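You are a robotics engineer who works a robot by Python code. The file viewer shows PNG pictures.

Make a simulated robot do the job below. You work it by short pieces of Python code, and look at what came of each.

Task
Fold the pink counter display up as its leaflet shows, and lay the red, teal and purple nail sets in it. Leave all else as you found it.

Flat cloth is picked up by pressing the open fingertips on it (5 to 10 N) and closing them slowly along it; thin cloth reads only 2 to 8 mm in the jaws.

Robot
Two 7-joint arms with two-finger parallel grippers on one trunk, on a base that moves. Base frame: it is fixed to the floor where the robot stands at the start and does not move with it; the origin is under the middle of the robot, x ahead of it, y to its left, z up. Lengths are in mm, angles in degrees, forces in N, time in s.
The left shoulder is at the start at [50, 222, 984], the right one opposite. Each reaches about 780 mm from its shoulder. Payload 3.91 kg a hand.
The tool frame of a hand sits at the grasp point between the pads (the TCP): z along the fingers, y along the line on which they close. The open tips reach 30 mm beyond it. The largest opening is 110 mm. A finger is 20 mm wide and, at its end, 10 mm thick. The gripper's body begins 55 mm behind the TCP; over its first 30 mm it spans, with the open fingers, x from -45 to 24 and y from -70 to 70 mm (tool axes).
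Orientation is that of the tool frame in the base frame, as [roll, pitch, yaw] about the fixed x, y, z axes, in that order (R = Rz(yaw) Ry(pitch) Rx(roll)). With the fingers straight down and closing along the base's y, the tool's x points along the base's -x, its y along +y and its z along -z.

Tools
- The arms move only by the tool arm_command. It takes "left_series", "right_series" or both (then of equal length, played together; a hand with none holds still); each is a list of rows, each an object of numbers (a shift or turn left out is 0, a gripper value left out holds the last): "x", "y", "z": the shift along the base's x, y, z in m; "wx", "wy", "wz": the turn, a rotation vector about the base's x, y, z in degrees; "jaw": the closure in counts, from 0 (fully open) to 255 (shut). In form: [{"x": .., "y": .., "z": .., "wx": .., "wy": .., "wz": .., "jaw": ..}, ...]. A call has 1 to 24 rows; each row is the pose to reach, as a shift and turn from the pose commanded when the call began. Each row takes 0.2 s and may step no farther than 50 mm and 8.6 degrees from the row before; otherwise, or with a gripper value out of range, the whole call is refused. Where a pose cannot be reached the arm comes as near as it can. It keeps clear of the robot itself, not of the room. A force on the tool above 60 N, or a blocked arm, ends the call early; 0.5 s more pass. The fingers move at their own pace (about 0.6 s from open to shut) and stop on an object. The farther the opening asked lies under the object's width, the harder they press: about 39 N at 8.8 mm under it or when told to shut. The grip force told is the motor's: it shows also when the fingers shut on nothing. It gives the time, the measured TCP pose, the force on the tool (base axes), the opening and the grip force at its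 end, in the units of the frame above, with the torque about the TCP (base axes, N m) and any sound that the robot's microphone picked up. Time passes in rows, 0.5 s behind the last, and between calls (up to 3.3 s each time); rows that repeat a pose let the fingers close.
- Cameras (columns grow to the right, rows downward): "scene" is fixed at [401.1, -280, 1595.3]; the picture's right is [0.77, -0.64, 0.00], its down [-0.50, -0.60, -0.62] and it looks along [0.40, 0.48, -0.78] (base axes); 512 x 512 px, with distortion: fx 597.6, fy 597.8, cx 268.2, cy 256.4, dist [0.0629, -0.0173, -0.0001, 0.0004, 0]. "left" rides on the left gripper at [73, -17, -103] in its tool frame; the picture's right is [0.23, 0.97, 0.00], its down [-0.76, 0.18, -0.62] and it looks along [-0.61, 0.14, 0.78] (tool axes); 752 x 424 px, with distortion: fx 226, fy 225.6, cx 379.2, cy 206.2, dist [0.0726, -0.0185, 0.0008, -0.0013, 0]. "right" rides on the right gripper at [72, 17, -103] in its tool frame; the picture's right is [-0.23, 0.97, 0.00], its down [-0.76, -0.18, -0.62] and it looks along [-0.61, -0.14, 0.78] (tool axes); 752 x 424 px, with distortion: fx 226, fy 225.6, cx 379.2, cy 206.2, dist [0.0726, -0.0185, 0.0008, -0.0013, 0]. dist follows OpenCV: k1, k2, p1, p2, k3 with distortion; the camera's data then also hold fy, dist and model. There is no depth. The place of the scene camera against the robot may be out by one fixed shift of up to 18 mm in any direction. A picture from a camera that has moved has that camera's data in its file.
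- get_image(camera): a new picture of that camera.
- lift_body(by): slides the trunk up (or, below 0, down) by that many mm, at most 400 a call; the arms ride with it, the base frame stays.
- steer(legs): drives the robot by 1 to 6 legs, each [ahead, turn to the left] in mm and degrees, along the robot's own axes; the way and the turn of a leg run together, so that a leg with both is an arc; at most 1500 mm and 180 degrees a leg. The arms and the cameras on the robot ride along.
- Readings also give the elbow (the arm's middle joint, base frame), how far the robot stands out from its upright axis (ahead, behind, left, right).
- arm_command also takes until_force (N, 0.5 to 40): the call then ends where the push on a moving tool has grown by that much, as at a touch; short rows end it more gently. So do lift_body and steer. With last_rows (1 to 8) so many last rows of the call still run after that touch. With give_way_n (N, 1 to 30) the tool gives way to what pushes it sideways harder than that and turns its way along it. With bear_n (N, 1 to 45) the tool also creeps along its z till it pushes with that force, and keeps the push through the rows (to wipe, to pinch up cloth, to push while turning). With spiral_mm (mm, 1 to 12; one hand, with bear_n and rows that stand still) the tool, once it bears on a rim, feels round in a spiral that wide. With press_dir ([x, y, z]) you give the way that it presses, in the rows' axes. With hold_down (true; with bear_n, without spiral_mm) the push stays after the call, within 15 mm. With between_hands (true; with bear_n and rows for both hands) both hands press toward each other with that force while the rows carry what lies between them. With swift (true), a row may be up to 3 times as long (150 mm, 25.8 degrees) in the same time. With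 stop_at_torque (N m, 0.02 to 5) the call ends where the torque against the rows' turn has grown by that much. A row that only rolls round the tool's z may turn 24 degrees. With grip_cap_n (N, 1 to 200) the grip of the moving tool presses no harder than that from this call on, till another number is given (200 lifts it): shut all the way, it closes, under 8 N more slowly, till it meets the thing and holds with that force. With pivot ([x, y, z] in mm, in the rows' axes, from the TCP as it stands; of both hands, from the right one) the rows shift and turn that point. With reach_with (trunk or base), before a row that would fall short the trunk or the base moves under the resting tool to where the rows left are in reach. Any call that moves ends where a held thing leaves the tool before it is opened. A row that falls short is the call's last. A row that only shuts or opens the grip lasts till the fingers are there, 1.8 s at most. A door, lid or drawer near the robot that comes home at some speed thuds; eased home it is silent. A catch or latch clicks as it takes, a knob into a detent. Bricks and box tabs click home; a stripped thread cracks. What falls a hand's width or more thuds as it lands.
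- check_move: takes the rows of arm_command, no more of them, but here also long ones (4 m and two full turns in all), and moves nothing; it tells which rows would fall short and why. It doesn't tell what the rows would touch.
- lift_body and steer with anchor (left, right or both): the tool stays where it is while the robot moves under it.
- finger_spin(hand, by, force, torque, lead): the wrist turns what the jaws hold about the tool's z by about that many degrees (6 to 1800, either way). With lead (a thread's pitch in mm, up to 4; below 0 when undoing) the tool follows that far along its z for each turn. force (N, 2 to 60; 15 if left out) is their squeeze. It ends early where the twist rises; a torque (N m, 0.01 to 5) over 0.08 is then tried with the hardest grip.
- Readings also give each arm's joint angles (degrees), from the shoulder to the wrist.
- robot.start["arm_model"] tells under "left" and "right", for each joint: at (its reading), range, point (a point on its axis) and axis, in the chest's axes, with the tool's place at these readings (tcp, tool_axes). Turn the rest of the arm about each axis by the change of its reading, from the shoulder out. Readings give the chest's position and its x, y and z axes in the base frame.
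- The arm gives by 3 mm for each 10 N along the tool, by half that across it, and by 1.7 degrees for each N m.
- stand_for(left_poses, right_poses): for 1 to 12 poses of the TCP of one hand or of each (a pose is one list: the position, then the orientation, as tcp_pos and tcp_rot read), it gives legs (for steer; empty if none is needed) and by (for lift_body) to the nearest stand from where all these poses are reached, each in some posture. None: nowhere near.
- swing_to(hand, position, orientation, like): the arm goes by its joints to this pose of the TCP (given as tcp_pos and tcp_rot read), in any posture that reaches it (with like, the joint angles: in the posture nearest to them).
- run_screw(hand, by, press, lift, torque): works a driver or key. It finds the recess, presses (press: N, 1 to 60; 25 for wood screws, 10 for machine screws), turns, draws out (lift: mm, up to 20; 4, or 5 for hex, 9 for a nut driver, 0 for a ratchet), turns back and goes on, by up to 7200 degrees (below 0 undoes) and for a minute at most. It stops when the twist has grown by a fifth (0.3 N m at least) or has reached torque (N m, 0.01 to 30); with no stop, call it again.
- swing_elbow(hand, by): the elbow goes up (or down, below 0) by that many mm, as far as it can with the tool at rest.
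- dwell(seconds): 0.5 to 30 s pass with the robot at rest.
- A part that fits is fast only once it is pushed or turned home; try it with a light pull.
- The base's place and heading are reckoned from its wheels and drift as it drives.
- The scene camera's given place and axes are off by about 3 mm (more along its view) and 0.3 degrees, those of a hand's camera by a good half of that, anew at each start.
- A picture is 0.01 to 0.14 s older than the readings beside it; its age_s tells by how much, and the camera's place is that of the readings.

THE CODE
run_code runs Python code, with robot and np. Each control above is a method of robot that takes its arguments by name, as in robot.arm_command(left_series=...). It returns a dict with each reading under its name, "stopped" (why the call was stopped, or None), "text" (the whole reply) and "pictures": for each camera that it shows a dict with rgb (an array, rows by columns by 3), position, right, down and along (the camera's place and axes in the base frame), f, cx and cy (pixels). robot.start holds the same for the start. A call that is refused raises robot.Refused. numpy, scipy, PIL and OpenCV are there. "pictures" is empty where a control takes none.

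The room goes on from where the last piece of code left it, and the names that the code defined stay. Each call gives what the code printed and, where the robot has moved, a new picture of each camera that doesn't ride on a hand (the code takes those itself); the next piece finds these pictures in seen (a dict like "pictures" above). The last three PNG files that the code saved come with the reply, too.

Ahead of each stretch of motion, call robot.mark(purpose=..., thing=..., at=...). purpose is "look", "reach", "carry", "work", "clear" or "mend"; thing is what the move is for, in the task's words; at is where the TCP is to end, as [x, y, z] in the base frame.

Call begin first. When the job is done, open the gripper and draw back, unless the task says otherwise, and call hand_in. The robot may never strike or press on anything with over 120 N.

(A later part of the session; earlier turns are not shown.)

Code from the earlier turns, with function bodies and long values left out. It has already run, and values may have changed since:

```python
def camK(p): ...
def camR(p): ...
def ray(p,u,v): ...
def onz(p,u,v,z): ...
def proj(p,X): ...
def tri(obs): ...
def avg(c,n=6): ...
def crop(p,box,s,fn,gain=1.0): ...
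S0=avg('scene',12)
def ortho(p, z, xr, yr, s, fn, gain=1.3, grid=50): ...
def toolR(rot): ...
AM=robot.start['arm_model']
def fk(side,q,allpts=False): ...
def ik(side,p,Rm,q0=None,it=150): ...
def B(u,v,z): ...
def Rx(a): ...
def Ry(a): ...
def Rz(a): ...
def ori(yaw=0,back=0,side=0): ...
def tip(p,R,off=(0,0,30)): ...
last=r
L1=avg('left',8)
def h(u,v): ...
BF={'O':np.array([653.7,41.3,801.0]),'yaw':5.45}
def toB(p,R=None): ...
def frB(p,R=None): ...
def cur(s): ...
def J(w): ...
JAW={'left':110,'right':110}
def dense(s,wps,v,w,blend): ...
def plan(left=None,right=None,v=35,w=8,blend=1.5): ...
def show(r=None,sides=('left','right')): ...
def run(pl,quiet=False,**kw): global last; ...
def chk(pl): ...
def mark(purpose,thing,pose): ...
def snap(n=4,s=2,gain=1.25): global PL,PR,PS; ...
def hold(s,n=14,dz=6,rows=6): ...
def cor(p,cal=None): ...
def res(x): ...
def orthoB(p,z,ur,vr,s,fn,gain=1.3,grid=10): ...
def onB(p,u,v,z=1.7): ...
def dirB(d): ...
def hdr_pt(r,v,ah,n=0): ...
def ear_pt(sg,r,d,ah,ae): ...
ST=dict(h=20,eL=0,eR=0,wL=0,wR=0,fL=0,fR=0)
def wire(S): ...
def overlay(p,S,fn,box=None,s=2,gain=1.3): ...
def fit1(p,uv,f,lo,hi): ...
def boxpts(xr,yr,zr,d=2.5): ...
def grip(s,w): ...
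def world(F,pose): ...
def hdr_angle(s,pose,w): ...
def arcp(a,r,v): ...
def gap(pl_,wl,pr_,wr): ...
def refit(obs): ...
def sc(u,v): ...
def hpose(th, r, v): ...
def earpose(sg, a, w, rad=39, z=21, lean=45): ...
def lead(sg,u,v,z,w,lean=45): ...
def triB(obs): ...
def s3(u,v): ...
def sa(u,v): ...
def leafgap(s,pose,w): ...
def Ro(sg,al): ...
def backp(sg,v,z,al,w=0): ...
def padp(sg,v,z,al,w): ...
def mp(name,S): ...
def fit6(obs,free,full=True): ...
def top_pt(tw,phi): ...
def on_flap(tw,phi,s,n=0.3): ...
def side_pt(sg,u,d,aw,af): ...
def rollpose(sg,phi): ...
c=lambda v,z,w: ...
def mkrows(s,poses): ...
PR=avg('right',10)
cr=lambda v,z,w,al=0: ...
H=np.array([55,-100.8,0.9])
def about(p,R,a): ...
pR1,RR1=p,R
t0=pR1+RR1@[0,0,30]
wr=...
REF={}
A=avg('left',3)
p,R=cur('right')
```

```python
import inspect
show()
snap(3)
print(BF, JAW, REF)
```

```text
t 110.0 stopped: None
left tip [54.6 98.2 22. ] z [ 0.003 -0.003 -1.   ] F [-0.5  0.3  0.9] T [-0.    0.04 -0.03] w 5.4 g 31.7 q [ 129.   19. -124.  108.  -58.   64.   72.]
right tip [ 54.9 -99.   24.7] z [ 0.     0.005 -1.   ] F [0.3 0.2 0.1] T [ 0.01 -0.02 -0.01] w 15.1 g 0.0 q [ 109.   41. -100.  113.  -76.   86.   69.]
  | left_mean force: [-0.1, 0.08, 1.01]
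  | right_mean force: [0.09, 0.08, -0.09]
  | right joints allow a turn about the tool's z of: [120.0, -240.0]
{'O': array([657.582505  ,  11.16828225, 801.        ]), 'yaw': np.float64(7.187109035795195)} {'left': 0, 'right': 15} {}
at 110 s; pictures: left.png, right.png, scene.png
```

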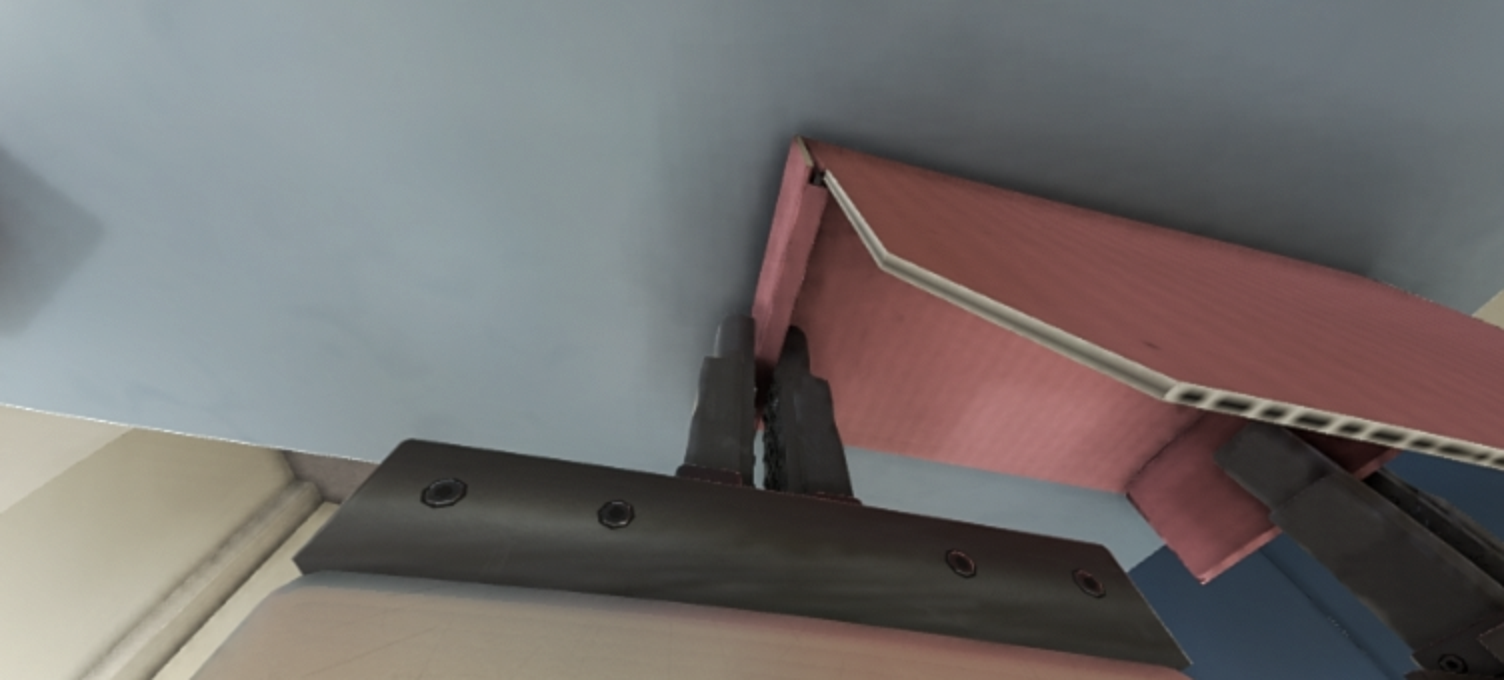

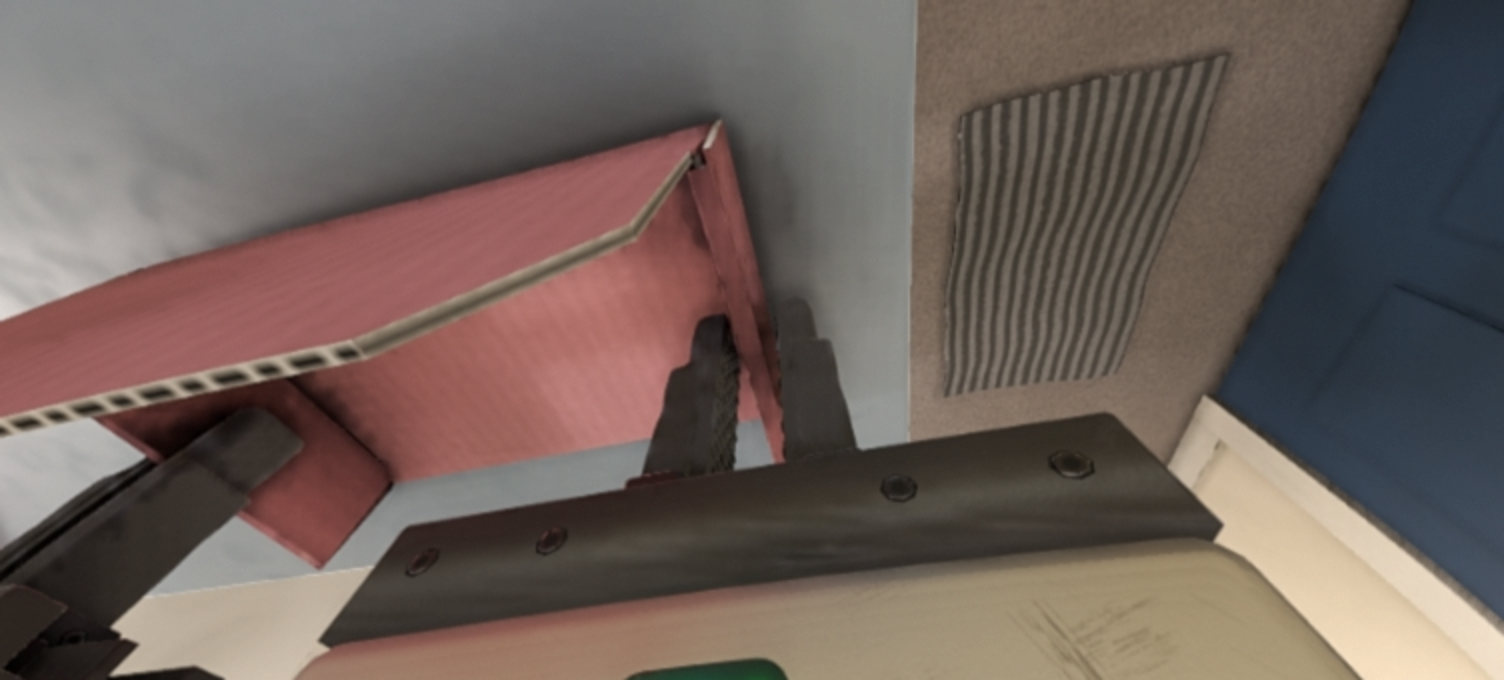

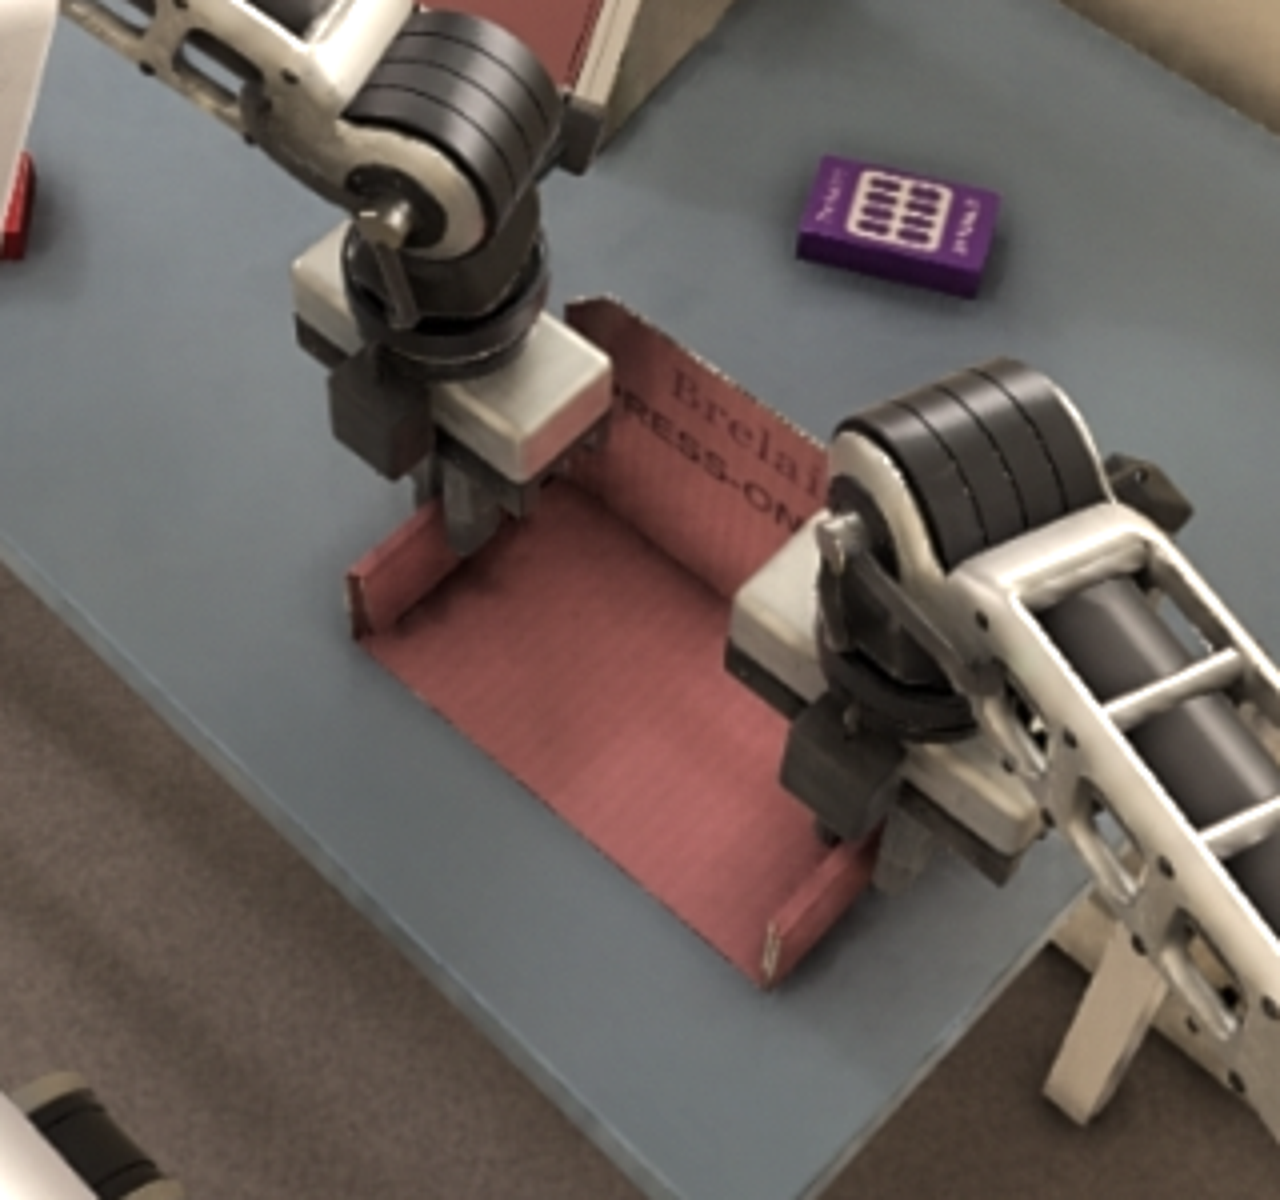

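```python
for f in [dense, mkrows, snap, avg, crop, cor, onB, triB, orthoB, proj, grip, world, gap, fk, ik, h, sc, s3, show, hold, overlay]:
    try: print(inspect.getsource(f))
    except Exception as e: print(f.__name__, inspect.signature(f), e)
from PIL import Image
Image.fromarray(S0['rgb'].astype(np.uint8)).resize((1280,1280),Image.LANCZOS).save('a.png')
Image.fromarray(np.clip(PS['rgb'],0,255).astype(np.uint8)).resize((1280,1280),Image.LANCZOS).save('b.png')
Image.fromarray(np.clip(L1['rgb'],0,255).astype(np.uint8)).resize((1504,848),Image.LANCZOS).save('c.png')
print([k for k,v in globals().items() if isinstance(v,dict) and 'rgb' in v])
```

```text
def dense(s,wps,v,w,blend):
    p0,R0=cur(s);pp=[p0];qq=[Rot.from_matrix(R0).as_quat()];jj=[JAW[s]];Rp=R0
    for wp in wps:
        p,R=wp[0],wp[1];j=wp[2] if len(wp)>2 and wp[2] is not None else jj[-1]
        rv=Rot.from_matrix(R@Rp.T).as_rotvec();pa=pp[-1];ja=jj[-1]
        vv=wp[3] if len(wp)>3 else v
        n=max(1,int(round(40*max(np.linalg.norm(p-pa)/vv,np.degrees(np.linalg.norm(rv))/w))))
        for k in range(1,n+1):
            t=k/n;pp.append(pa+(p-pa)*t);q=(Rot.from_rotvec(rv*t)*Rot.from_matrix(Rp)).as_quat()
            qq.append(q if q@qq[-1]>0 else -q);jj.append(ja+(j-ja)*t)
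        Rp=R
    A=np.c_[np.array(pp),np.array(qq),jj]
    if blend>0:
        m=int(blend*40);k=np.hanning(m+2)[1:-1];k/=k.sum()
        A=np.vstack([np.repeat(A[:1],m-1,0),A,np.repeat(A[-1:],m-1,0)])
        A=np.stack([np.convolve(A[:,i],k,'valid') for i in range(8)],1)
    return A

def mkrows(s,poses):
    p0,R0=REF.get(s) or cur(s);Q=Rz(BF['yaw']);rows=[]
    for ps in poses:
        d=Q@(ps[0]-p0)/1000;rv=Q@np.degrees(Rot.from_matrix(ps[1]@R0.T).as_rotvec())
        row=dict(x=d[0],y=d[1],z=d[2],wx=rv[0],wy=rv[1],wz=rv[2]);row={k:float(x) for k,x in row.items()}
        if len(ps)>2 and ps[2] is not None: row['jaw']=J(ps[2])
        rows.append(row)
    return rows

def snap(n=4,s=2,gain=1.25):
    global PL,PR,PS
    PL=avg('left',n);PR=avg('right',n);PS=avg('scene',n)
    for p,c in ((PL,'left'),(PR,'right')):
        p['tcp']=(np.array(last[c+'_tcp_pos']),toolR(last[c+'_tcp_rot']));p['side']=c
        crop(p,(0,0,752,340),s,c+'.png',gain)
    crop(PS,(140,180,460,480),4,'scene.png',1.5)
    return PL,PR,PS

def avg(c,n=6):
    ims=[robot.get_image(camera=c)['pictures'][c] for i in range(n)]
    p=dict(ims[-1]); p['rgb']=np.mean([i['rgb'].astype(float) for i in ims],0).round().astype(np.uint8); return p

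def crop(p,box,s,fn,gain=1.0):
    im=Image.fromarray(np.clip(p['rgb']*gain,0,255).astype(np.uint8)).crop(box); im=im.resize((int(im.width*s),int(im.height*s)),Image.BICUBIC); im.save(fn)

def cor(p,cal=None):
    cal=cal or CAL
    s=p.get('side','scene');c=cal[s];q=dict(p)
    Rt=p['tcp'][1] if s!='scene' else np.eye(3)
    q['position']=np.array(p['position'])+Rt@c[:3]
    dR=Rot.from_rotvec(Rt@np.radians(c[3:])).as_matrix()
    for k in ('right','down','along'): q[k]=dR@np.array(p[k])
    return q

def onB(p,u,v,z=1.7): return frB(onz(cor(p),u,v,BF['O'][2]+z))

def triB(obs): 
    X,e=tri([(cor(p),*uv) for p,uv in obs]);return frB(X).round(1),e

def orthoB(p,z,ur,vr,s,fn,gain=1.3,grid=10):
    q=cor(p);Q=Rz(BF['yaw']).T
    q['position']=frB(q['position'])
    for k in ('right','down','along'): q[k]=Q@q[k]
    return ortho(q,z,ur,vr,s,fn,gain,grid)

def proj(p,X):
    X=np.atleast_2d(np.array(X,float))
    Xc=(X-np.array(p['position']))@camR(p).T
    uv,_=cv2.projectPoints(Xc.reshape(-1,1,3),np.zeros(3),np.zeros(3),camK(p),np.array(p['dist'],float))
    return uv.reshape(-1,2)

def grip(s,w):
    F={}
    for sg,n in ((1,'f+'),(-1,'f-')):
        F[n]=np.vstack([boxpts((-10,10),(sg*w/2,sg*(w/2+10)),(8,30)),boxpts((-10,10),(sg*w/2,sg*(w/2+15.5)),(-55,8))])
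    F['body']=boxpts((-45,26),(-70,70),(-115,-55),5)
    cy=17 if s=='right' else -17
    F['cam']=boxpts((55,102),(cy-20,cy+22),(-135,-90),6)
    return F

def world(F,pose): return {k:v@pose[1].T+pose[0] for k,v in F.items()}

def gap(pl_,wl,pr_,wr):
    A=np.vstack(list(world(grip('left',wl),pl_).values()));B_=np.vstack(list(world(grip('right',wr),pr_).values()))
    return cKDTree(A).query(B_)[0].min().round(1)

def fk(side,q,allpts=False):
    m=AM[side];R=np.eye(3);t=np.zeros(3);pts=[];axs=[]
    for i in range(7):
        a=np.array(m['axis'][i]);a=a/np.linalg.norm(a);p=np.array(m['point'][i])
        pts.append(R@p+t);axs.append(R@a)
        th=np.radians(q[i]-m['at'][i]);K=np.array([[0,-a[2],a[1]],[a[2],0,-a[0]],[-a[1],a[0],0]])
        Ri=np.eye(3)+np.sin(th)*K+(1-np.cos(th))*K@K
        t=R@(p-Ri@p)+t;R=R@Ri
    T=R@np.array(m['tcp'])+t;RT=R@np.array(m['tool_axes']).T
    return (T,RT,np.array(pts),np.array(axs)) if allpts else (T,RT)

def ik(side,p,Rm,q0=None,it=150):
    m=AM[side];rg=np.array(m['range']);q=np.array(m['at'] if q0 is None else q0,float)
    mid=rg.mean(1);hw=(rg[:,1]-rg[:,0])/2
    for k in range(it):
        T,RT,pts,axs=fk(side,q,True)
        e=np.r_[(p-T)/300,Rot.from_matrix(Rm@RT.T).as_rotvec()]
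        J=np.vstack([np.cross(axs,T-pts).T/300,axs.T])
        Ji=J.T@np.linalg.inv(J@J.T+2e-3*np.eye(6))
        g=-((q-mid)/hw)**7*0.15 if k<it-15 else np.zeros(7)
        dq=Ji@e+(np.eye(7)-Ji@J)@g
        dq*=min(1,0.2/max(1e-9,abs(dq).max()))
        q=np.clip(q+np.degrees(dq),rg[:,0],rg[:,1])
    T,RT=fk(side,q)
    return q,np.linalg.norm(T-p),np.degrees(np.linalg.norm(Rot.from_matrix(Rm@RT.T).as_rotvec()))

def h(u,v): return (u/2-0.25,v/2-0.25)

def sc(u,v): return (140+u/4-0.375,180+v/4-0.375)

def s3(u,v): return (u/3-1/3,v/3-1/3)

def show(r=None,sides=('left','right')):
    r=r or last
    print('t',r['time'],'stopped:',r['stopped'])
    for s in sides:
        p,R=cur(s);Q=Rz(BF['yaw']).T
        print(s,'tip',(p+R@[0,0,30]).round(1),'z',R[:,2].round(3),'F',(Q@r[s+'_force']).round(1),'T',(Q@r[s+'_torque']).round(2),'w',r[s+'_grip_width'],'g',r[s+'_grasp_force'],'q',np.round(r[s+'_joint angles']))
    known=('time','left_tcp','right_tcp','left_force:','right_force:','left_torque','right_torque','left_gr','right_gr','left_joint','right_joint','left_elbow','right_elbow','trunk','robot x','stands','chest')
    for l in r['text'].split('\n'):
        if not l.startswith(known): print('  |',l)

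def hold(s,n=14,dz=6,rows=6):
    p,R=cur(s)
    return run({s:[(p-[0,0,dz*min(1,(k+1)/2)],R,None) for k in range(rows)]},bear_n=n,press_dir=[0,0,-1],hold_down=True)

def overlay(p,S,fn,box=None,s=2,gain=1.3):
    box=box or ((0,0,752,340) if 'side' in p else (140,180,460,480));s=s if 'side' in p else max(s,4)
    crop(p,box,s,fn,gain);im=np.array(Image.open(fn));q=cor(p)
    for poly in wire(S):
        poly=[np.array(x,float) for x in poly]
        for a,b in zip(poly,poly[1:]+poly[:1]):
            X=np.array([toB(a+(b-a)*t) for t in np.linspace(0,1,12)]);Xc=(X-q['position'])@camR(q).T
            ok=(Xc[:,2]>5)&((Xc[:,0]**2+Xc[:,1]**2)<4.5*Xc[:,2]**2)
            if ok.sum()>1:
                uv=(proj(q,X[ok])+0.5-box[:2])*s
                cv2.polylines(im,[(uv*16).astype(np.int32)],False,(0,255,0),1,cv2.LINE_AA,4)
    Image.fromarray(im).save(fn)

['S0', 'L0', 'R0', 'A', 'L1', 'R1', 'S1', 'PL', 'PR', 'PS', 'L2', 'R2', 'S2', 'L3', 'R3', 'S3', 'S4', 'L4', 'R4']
at 110 s; pictures: a.png, b.png, c.png
```

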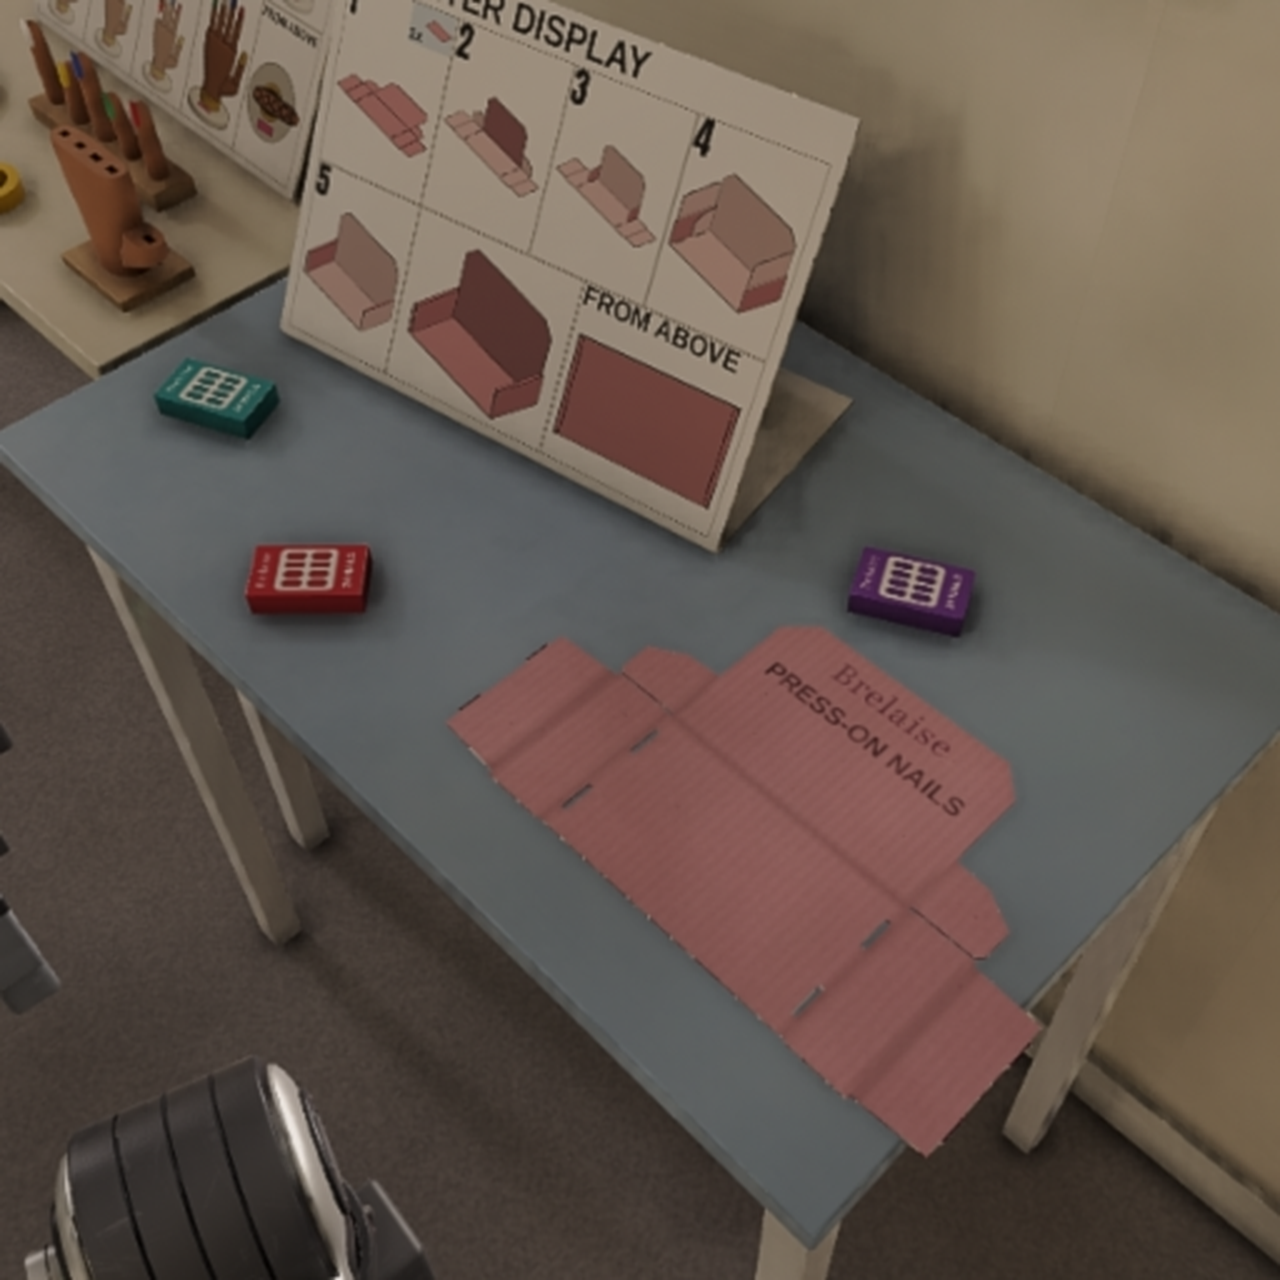

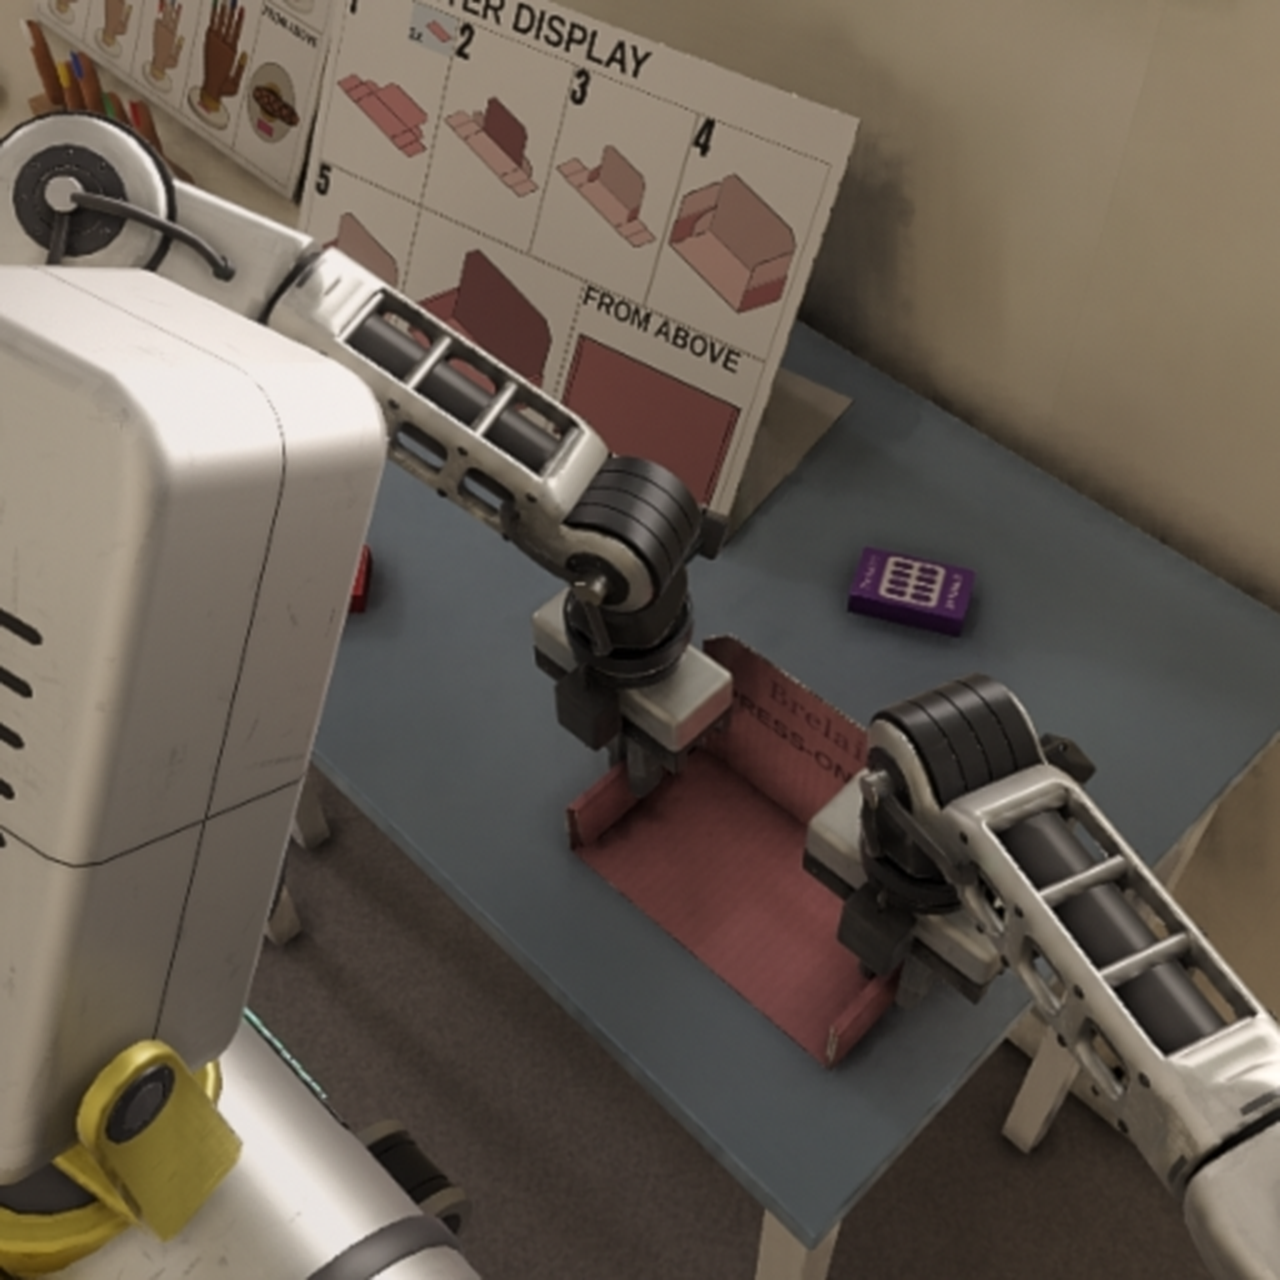

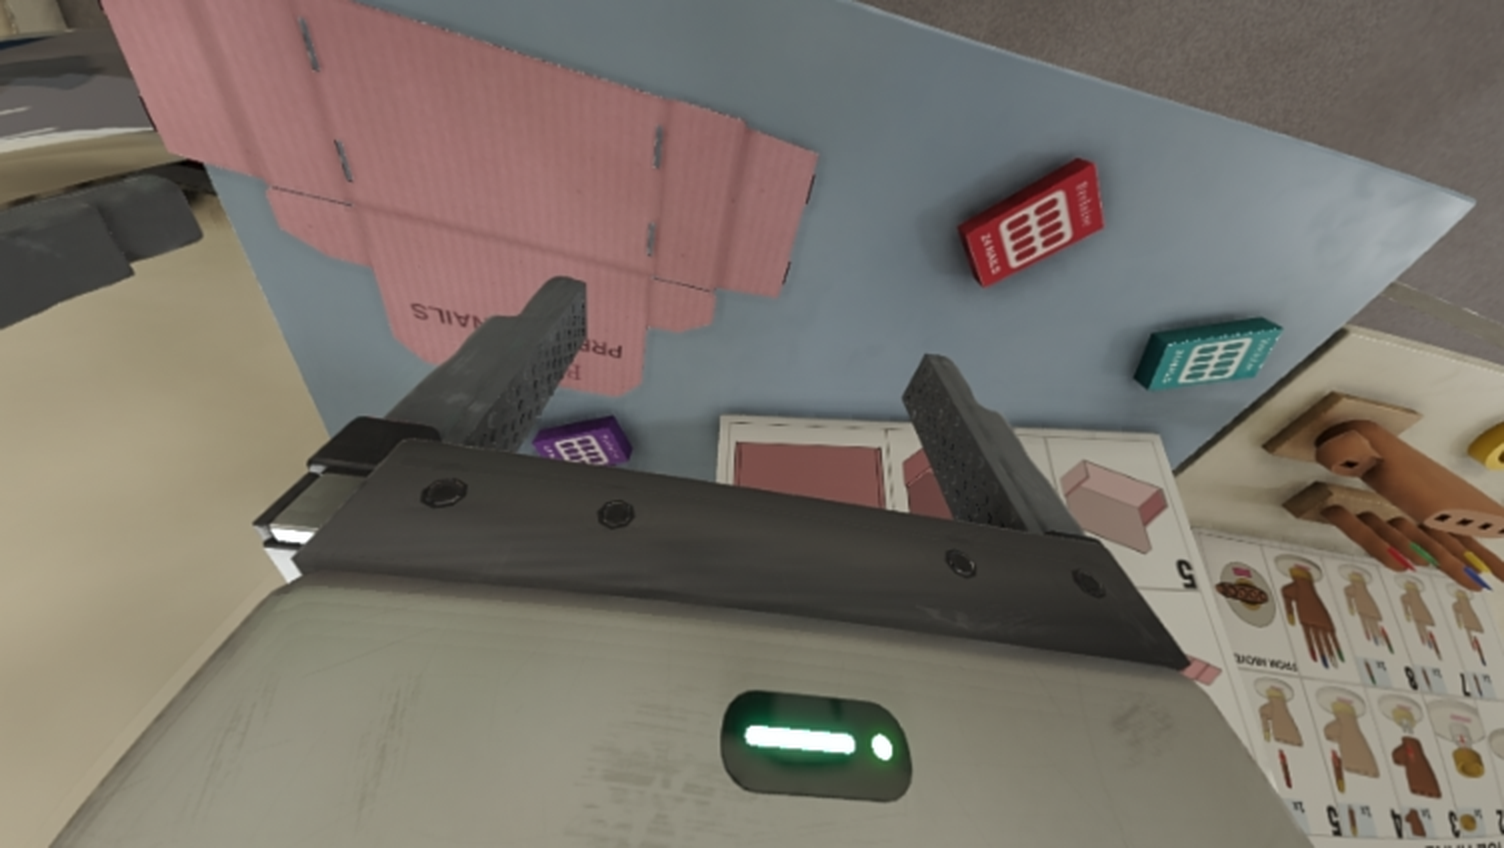

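```python
def tiles(items,fn,s=10,gain=1.6):
    ims=[]
    for p,box in items:
        im=Image.fromarray(np.clip(p['rgb']*gain,0,255).astype(np.uint8)).crop(box);ims.append(im.resize((im.width*s,im.height*s),Image.BICUBIC))
    W=sum(i.width for i in ims);H=max(i.height for i in ims);o=Image.new('RGB',(W,H));x=0
    for i in ims:o.paste(i,(x,0));x+=i.width
    o.save(fn)
tiles([(S0,(94,205,154,255)),(S0,(57,135,117,185)),(PS,(335,212,395,262))],'a.png',s=9)
tiles([(PS,(220,300,280,350)),(PS,(315,385,375,435))],'b.png',s=12,gain=1.9)
tiles([(PR,(90,180,210,290)),(PL,(545,190,665,300))],'c.png',s=6,gain=1.9)
```

```text
at 110 s; pictures: a.png, b.png, c.png
```

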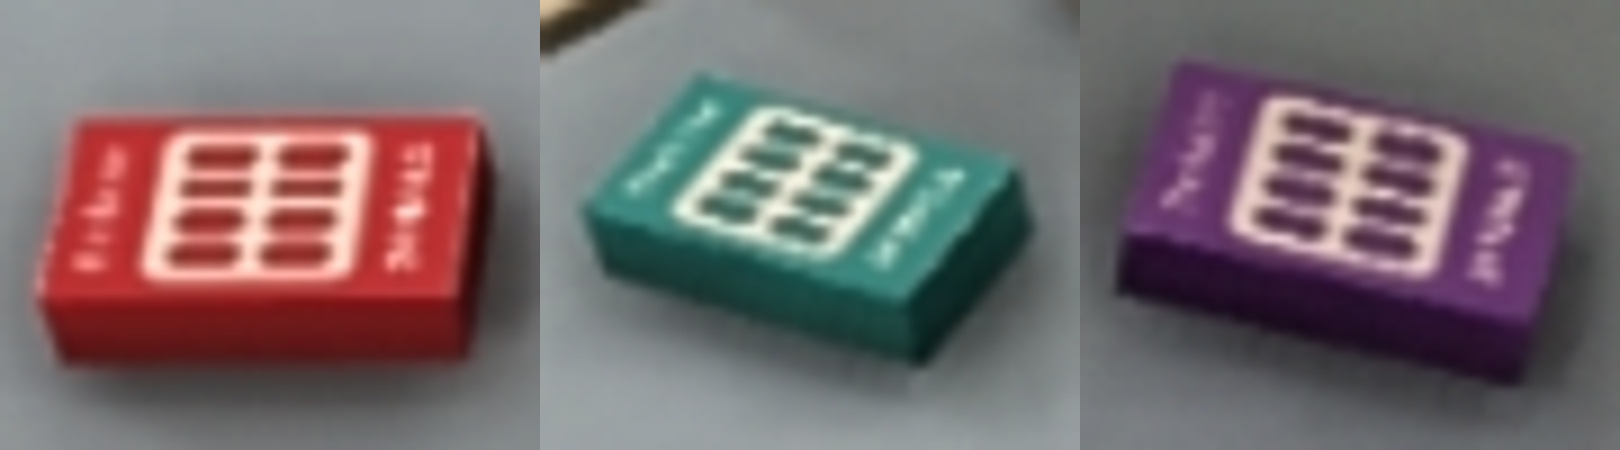

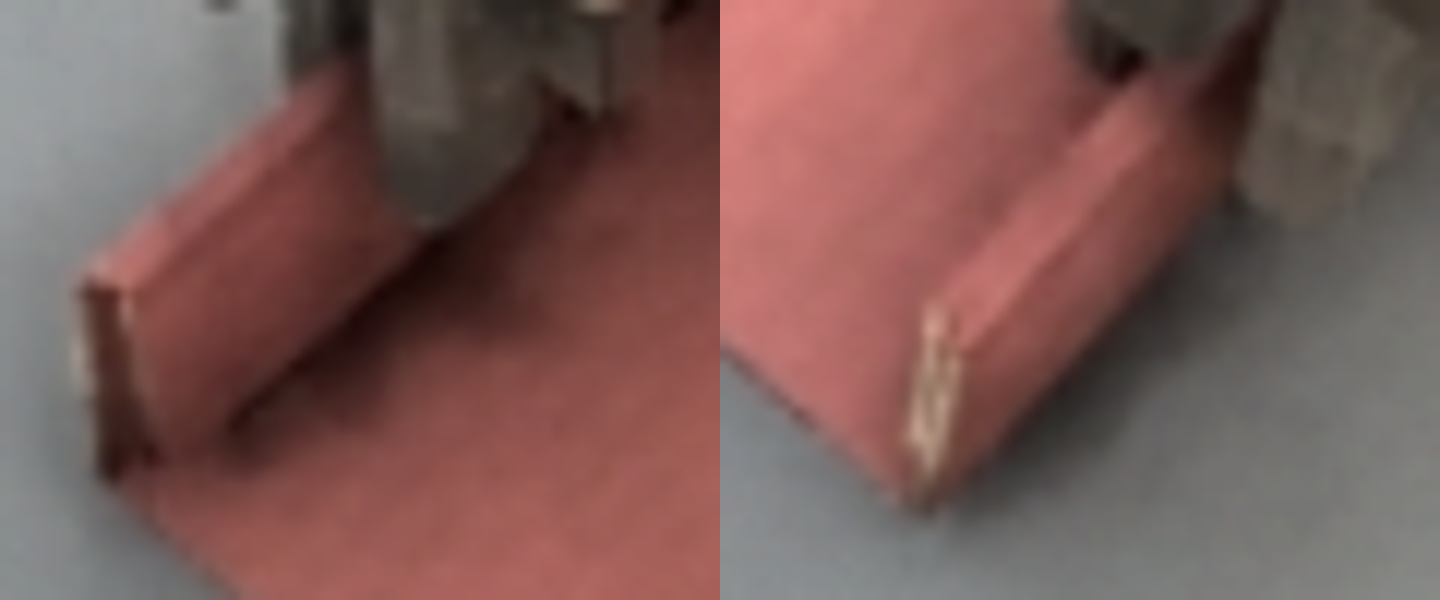

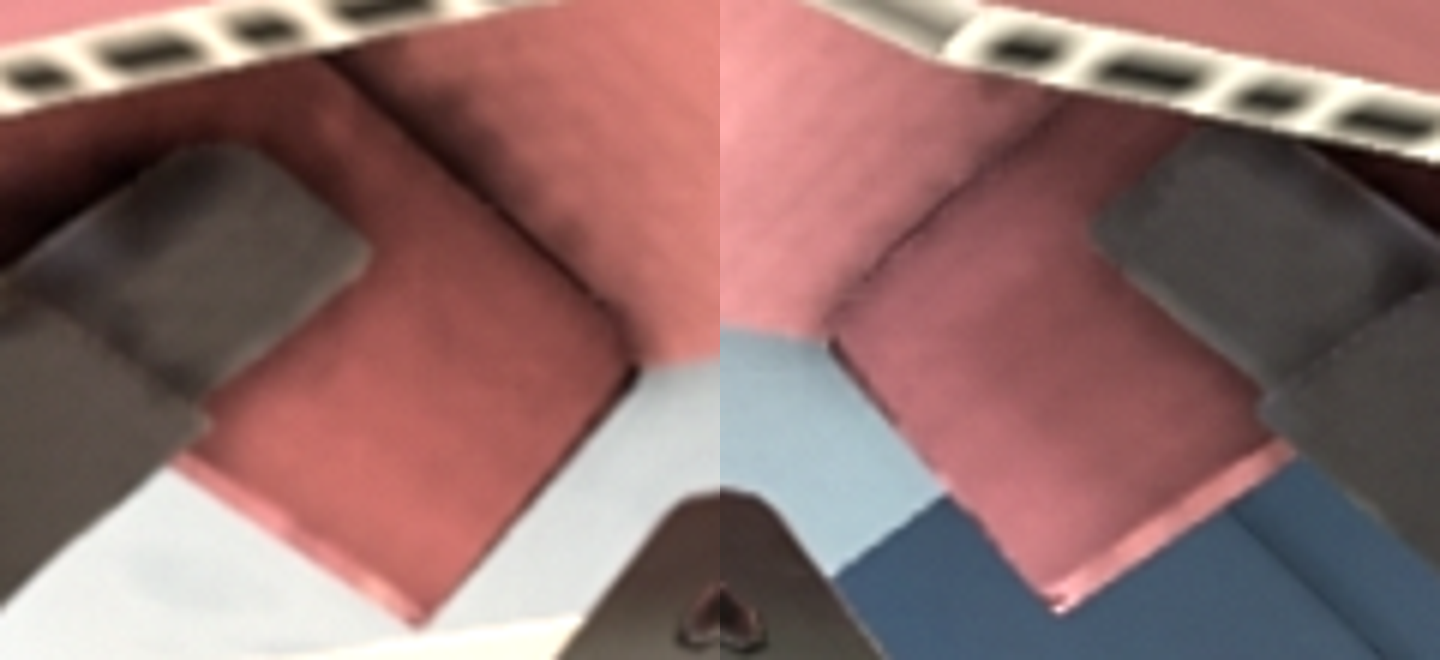

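```python
from scipy.optimize import least_squares
def t9(x0,y0,k): return lambda u,v:(x0+(u-540*k)/9-0.5,y0+v/9-0.5)
a_=t9(94,205,0);b_=t9(57,135,1);c_=t9(335,212,2)
# corner code: (sx along length toward the 'Brelaise' end, sy, top)
OBS={'red':[(S0,(1,-1,1),a_(78,116)),(S0,(1,1,1),a_(36,298)),(S0,(-1,1,1),a_(458,293)),(S0,(-1,-1,1),a_(483,113)),(S0,(1,1,0),a_(60,362)),(S0,(-1,1,0),a_(470,358)),
            (L1,(-1,1,1),h(964,233)),(L1,(-1,-1,1),h(983,286)),(L1,(1,-1,1),h(1106,228)),(L1,(1,1,1),h(1095,162))],
     'teal':[(S0,(1,-1,1),b_(700,70)),(S0,(1,1,1),b_(583,208)),(S0,(-1,1,1),b_(903,300)),(S0,(-1,-1,1),b_(1015,160)),(S0,(1,1,0),b_(607,272)),(S0,(-1,1,0),b_(920,366)),(S0,(-1,-1,0),b_(1035,226)),
            (L1,(-1,1,1),h(1168,343)),(L1,(-1,-1,1),h(1147,390)),(L1,(1,-1,1),h(1257,377)),(L1,(1,1,1),h(1283,326))],
     'purple':[(PS,(1,-1,1),c_(1177,60)),(PS,(1,1,1),c_(1120,230)),(PS,(-1,1,1),c_(1535,320)),(PS,(-1,-1,1),c_(1581,145)),(PS,(1,1,0),c_(1118,293)),(PS,(-1,1,0),c_(1522,386))]}
def boxc(x,code): return np.array([x[0],x[1],0])+Rz(x[2])@np.array([code[0]*x[3]/2,code[1]*x[4]/2,code[2]*x[5]])
def fitbox(obs,x0,dims=None):
    def res(x):
        r=[(proj(cor(p_),toB(boxc(x,cd)))[0]-uv) for p_,cd,uv in obs]
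        r=np.concatenate(r)
        if dims is not None: r=np.r_[r,(x[3:]-dims)*2]
        return r
    s_=least_squares(res,x0);return s_.x,np.sqrt(np.mean(s_.fun**2))
BOX={}
for k,x0 in (('red',(22,380,135)),('teal',(85,585,120)),('purple',(305,80,120))):
    x,e=fitbox(OBS[k],np.r_[x0,72,50,21]);BOX[k]=x;print(k,x.round(1),round(e,2))
print(ST)
print(last['text'])
```

```text
red [ 23.6 380.3 133.4  77.9  45.3  19.6] 0.46
teal [ 89.6 575.7 112.2  77.1  45.6  18.6] 0.41
purple [297.4  71.4 116.2  77.7  44.9  18.9] 0.21
{'h': 89, 'eL': 90, 'eR': 90, 'wL': 90, 'wR': 90, 'fL': 180, 'fR': 180}
time: 110.0
left_tcp_pos: [699.4, 115.5, 853.0]
left_tcp_rot: [179.8, -0.2, 7.1]
left_force: [-0.5, 0.2, 0.9]
left_mean force: [-0.1, 0.08, 1.01]
left_torque: [-0.01, 0.04, -0.03]
left_grip_width: 5.4
left_grasp_force: 31.7
left_joint angles: [128.8, 19.2, -123.5, 107.7, -57.7, 64.5, 71.5]
left_elbow: [567.8, 346.7, 1156.8]
right_tcp_pos: [724.5, -80.3, 855.7]
right_tcp_rot: [-179.7, 0.0, 6.9]
right_force: [0.3, 0.2, 0.1]
right_mean force: [0.09, 0.08, -0.09]
right_torque: [0.01, -0.02, -0.01]
right_grip_width: 15.1
right_grasp_force: 0.0
right_joint angles: [108.8, 40.8, -100.5, 112.6, -76.0, 86.2, 68.9]
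right_elbow: [634.3, -355.3, 1059.4]
right joints allow a turn about the tool's z of: [120.0, -240.0]
trunk travel left (down, up): [-227.0, 255.0]
robot x, y, heading: [322.3, 17.7, 5.7]
stands out: [494.0, 293.0, 370.0, 465.0]
chest position: [320.4, 16.4, 984.8]
chest axes: [[0.995, 0.1002, 0.0001], [-0.1002, 0.995, 0.0], [-0.0001, 0.0, 1.0]]
at 110 s; pictures: none, as the robot has not moved
```

```python
CH=np.array(last['chest position']);CA=np.array(last['chest axes']).T
def toC(pose):
    P=toB(pose[0]);Rb=Rz(BF['yaw'])@pose[1];return CA.T@(P-CH),CA.T@Rb
def frC(X): return frB(CA@X+CH)
for s in ('left','right'):
    T,RT,pts,axs=fk(s,last[s+'_joint angles'],True)
    print(s,[frC(x).round() for x in pts],frC(T).round(1),cur(s)[0].round(1));print(AM[s]['range'])
def gpose(k,yaw,back=0,side=0,off=0,z=4):
    x=BOX[k];c0=np.array([x[0],x[1],z])+Rz(x[2])@np.array([off,0,0]);return tip(c0,ori(yaw,back,side))
for s,yaw,bk,sd in [('left',116.2,0,0),('left',116.2,-10,0),('left',116.2,-15,0),('left',116.2,-20,0),('left',116.2,-25,0),('right',-63.8,0,0),('right',-63.8,-15,0),('right',-63.8,0,5),('right',-63.8,0,-5),('right',-63.8,0,10),('right',-63.8,0,-10),('right',-243.8,0,0),('right',-243.8,-20,0)]:
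    g=gpose('purple',yaw,bk,sd);q,e1,e2=ik(s,*toC(g),q0=last[s+'_joint angles'])
    T,RT,pts,axs=fk(s,q,True)
    print(s,yaw,bk,sd,q.round(),round(e1,1),round(e2,1),'leaf',leafgap(s,g,70))
```

```text
left [array([-280.,  204.,  184.]), array([-278.,  268.,  184.]), array([-212.,  296.,  237.]), array([-46., 345., 355.]), array([ -2., 267., 325.]), array([ 54.,  99., 242.]), array([ 54.,  98., 187.])] [55.  97.8 51.8] [54.5 98.3 52. ]
[[-66.0, 170.0], [-23.0, 147.0], [-147.0, 147.0], [2.0, 144.0], [-164.0, 164.0], [-115.0, 115.0], [-172.0, 172.0]]
right [array([-288., -112.,  184.]), array([-289., -176.,  184.]), array([-227., -236.,  206.]), array([ -67., -361.,  257.]), array([ -16., -282.,  256.]), array([  56., -100.,  244.]), array([  55., -100.,  189.])] [ 55.3 -99.3  54. ] [ 54.9 -99.1  54.7]
[[-66.0, 170.0], [-23.0, 147.0], [-147.0, 147.0], [2.0, 144.0], [-164.0, 164.0], [-115.0, 115.0], [-172.0, 172.0]]
left 116.2 0 0 [ 95. -11. -99.  13. -79.  91. -38.] 19.2 1.3 leaf 68.7
left 116.2 -10 0 [ 94.  -4. -92.  21. -81.  85. -37.] 0.0 0.0 leaf 45.5
left 116.2 -15 0 [ 94.   4. -91.  35. -79.  80. -32.] 0.0 0.0 leaf 34.8
left 116.2 -20 0 [ 93.  10. -90.  44. -79.  75. -29.] 0.0 0.0 leaf 25.1
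left 116.2 -25 0 [ 92.  14. -89.  50. -78.  70. -28.] 0.0 0.0 leaf 16.6
right -63.8 0 0 [ 95. -16. -95.  17. -83.  89. -85.] 41.9 3.4 leaf 31.2
right -63.8 -15 0 [ 93. -18. -88.   2. -75.  92. -96.] 46.9 3.2 leaf 60.4
right -63.8 0 5 [ 95. -17. -96.  14. -81.  94. -86.] 57.6 4.1 leaf 22.8
right -63.8 0 -5 [ 94. -23. -92.   2. -86.  87. -92.] 27.0 1.7 leaf 40.7
right -63.8 0 10 [ 95. -17. -97.  13. -80.  97. -86.] 72.5 5.5 leaf 17.1
right -63.8 0 -10 [ 94. -17. -90.  15. -89.  82. -86.] 11.6 0.8 leaf 50.6
right -243.8 0 0 [ 94. -23. -99.   2. -78.  91.  88.] 42.4 3.0 leaf 68.7
right -243.8 -20 0 [  93.  -23. -103.    2.  -95.   91.   94.] 89.9 7.3 leaf 25.1
at 110 s; pictures: none, as the robot has not moved
```

```python
for uv in [(330,55),(450,165),(500,210),(560,262),(605,300),(635,368)]:
    print(uv,onB(PR,90+uv[0]/6-0.5,180+uv[1]/6-0.5).round(1))
for uv in [(1060,105),(950,200),(900,243),(862,285),(830,343)]:
    print(uv,onB(PL,545+(uv[0]-720)/6-0.5,190+uv[1]/6-0.5).round(1))
for uv in [(232,428),(330,330),(430,240),(160,460)]:
    print(uv,onB(PS,220+uv[0]/12-0.5,300+uv[1]/12-0.5).round(1))
# wall-top front corners
print('L top',triB([(PR,(90+422/6-.5,180+622/6-.5)),(PS,(220+105/12-.5,300+283/12-.5))]))
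print('R top',triB([(PL,(545+(1058-720)/6-.5,190+607/6-.5)),(PS,(315+(945-720)/12-.5,385+325/12-.5))]))
overlay(PR,ST,'a.png',box=(60,150,260,300),s=6);overlay(PS,ST,'b.png',box=(210,240,400,440),s=6)
```

```text
(330, 55) [63.  92.1  1.7]
(450, 165) [43.5 92.2  1.7]
(500, 210) [34.7 92.2  1.7]
(560, 262) [23.8 91.8  1.7]
(605, 300) [15.3 91.3  1.7]
(635, 368) [ 0.8 97.9  1.7]
(1060, 105) [ 51.8 -95.    1.7]
(950, 200) [ 33.2 -94.2   1.7]
(900, 243) [ 24.  -93.8   1.7]
(862, 285) [ 14.9 -94.8   1.7]
(830, 343) [  2.2 -99.5   1.7]
(232, 428) [15.3 93.5  1.7]
(330, 330) [34.2 94.5  1.7]
(430, 240) [52.7 94.5  1.7]
(160, 460) [ 5.8 96.8  1.7]
L top (array([ 0.5, 97.6, 47.9]), [0.8, 0.8])
R top (array([  0.9, -99.6,  47.8]), [0.7, 0.7])
at 110 s; pictures: a.png, b.png
```

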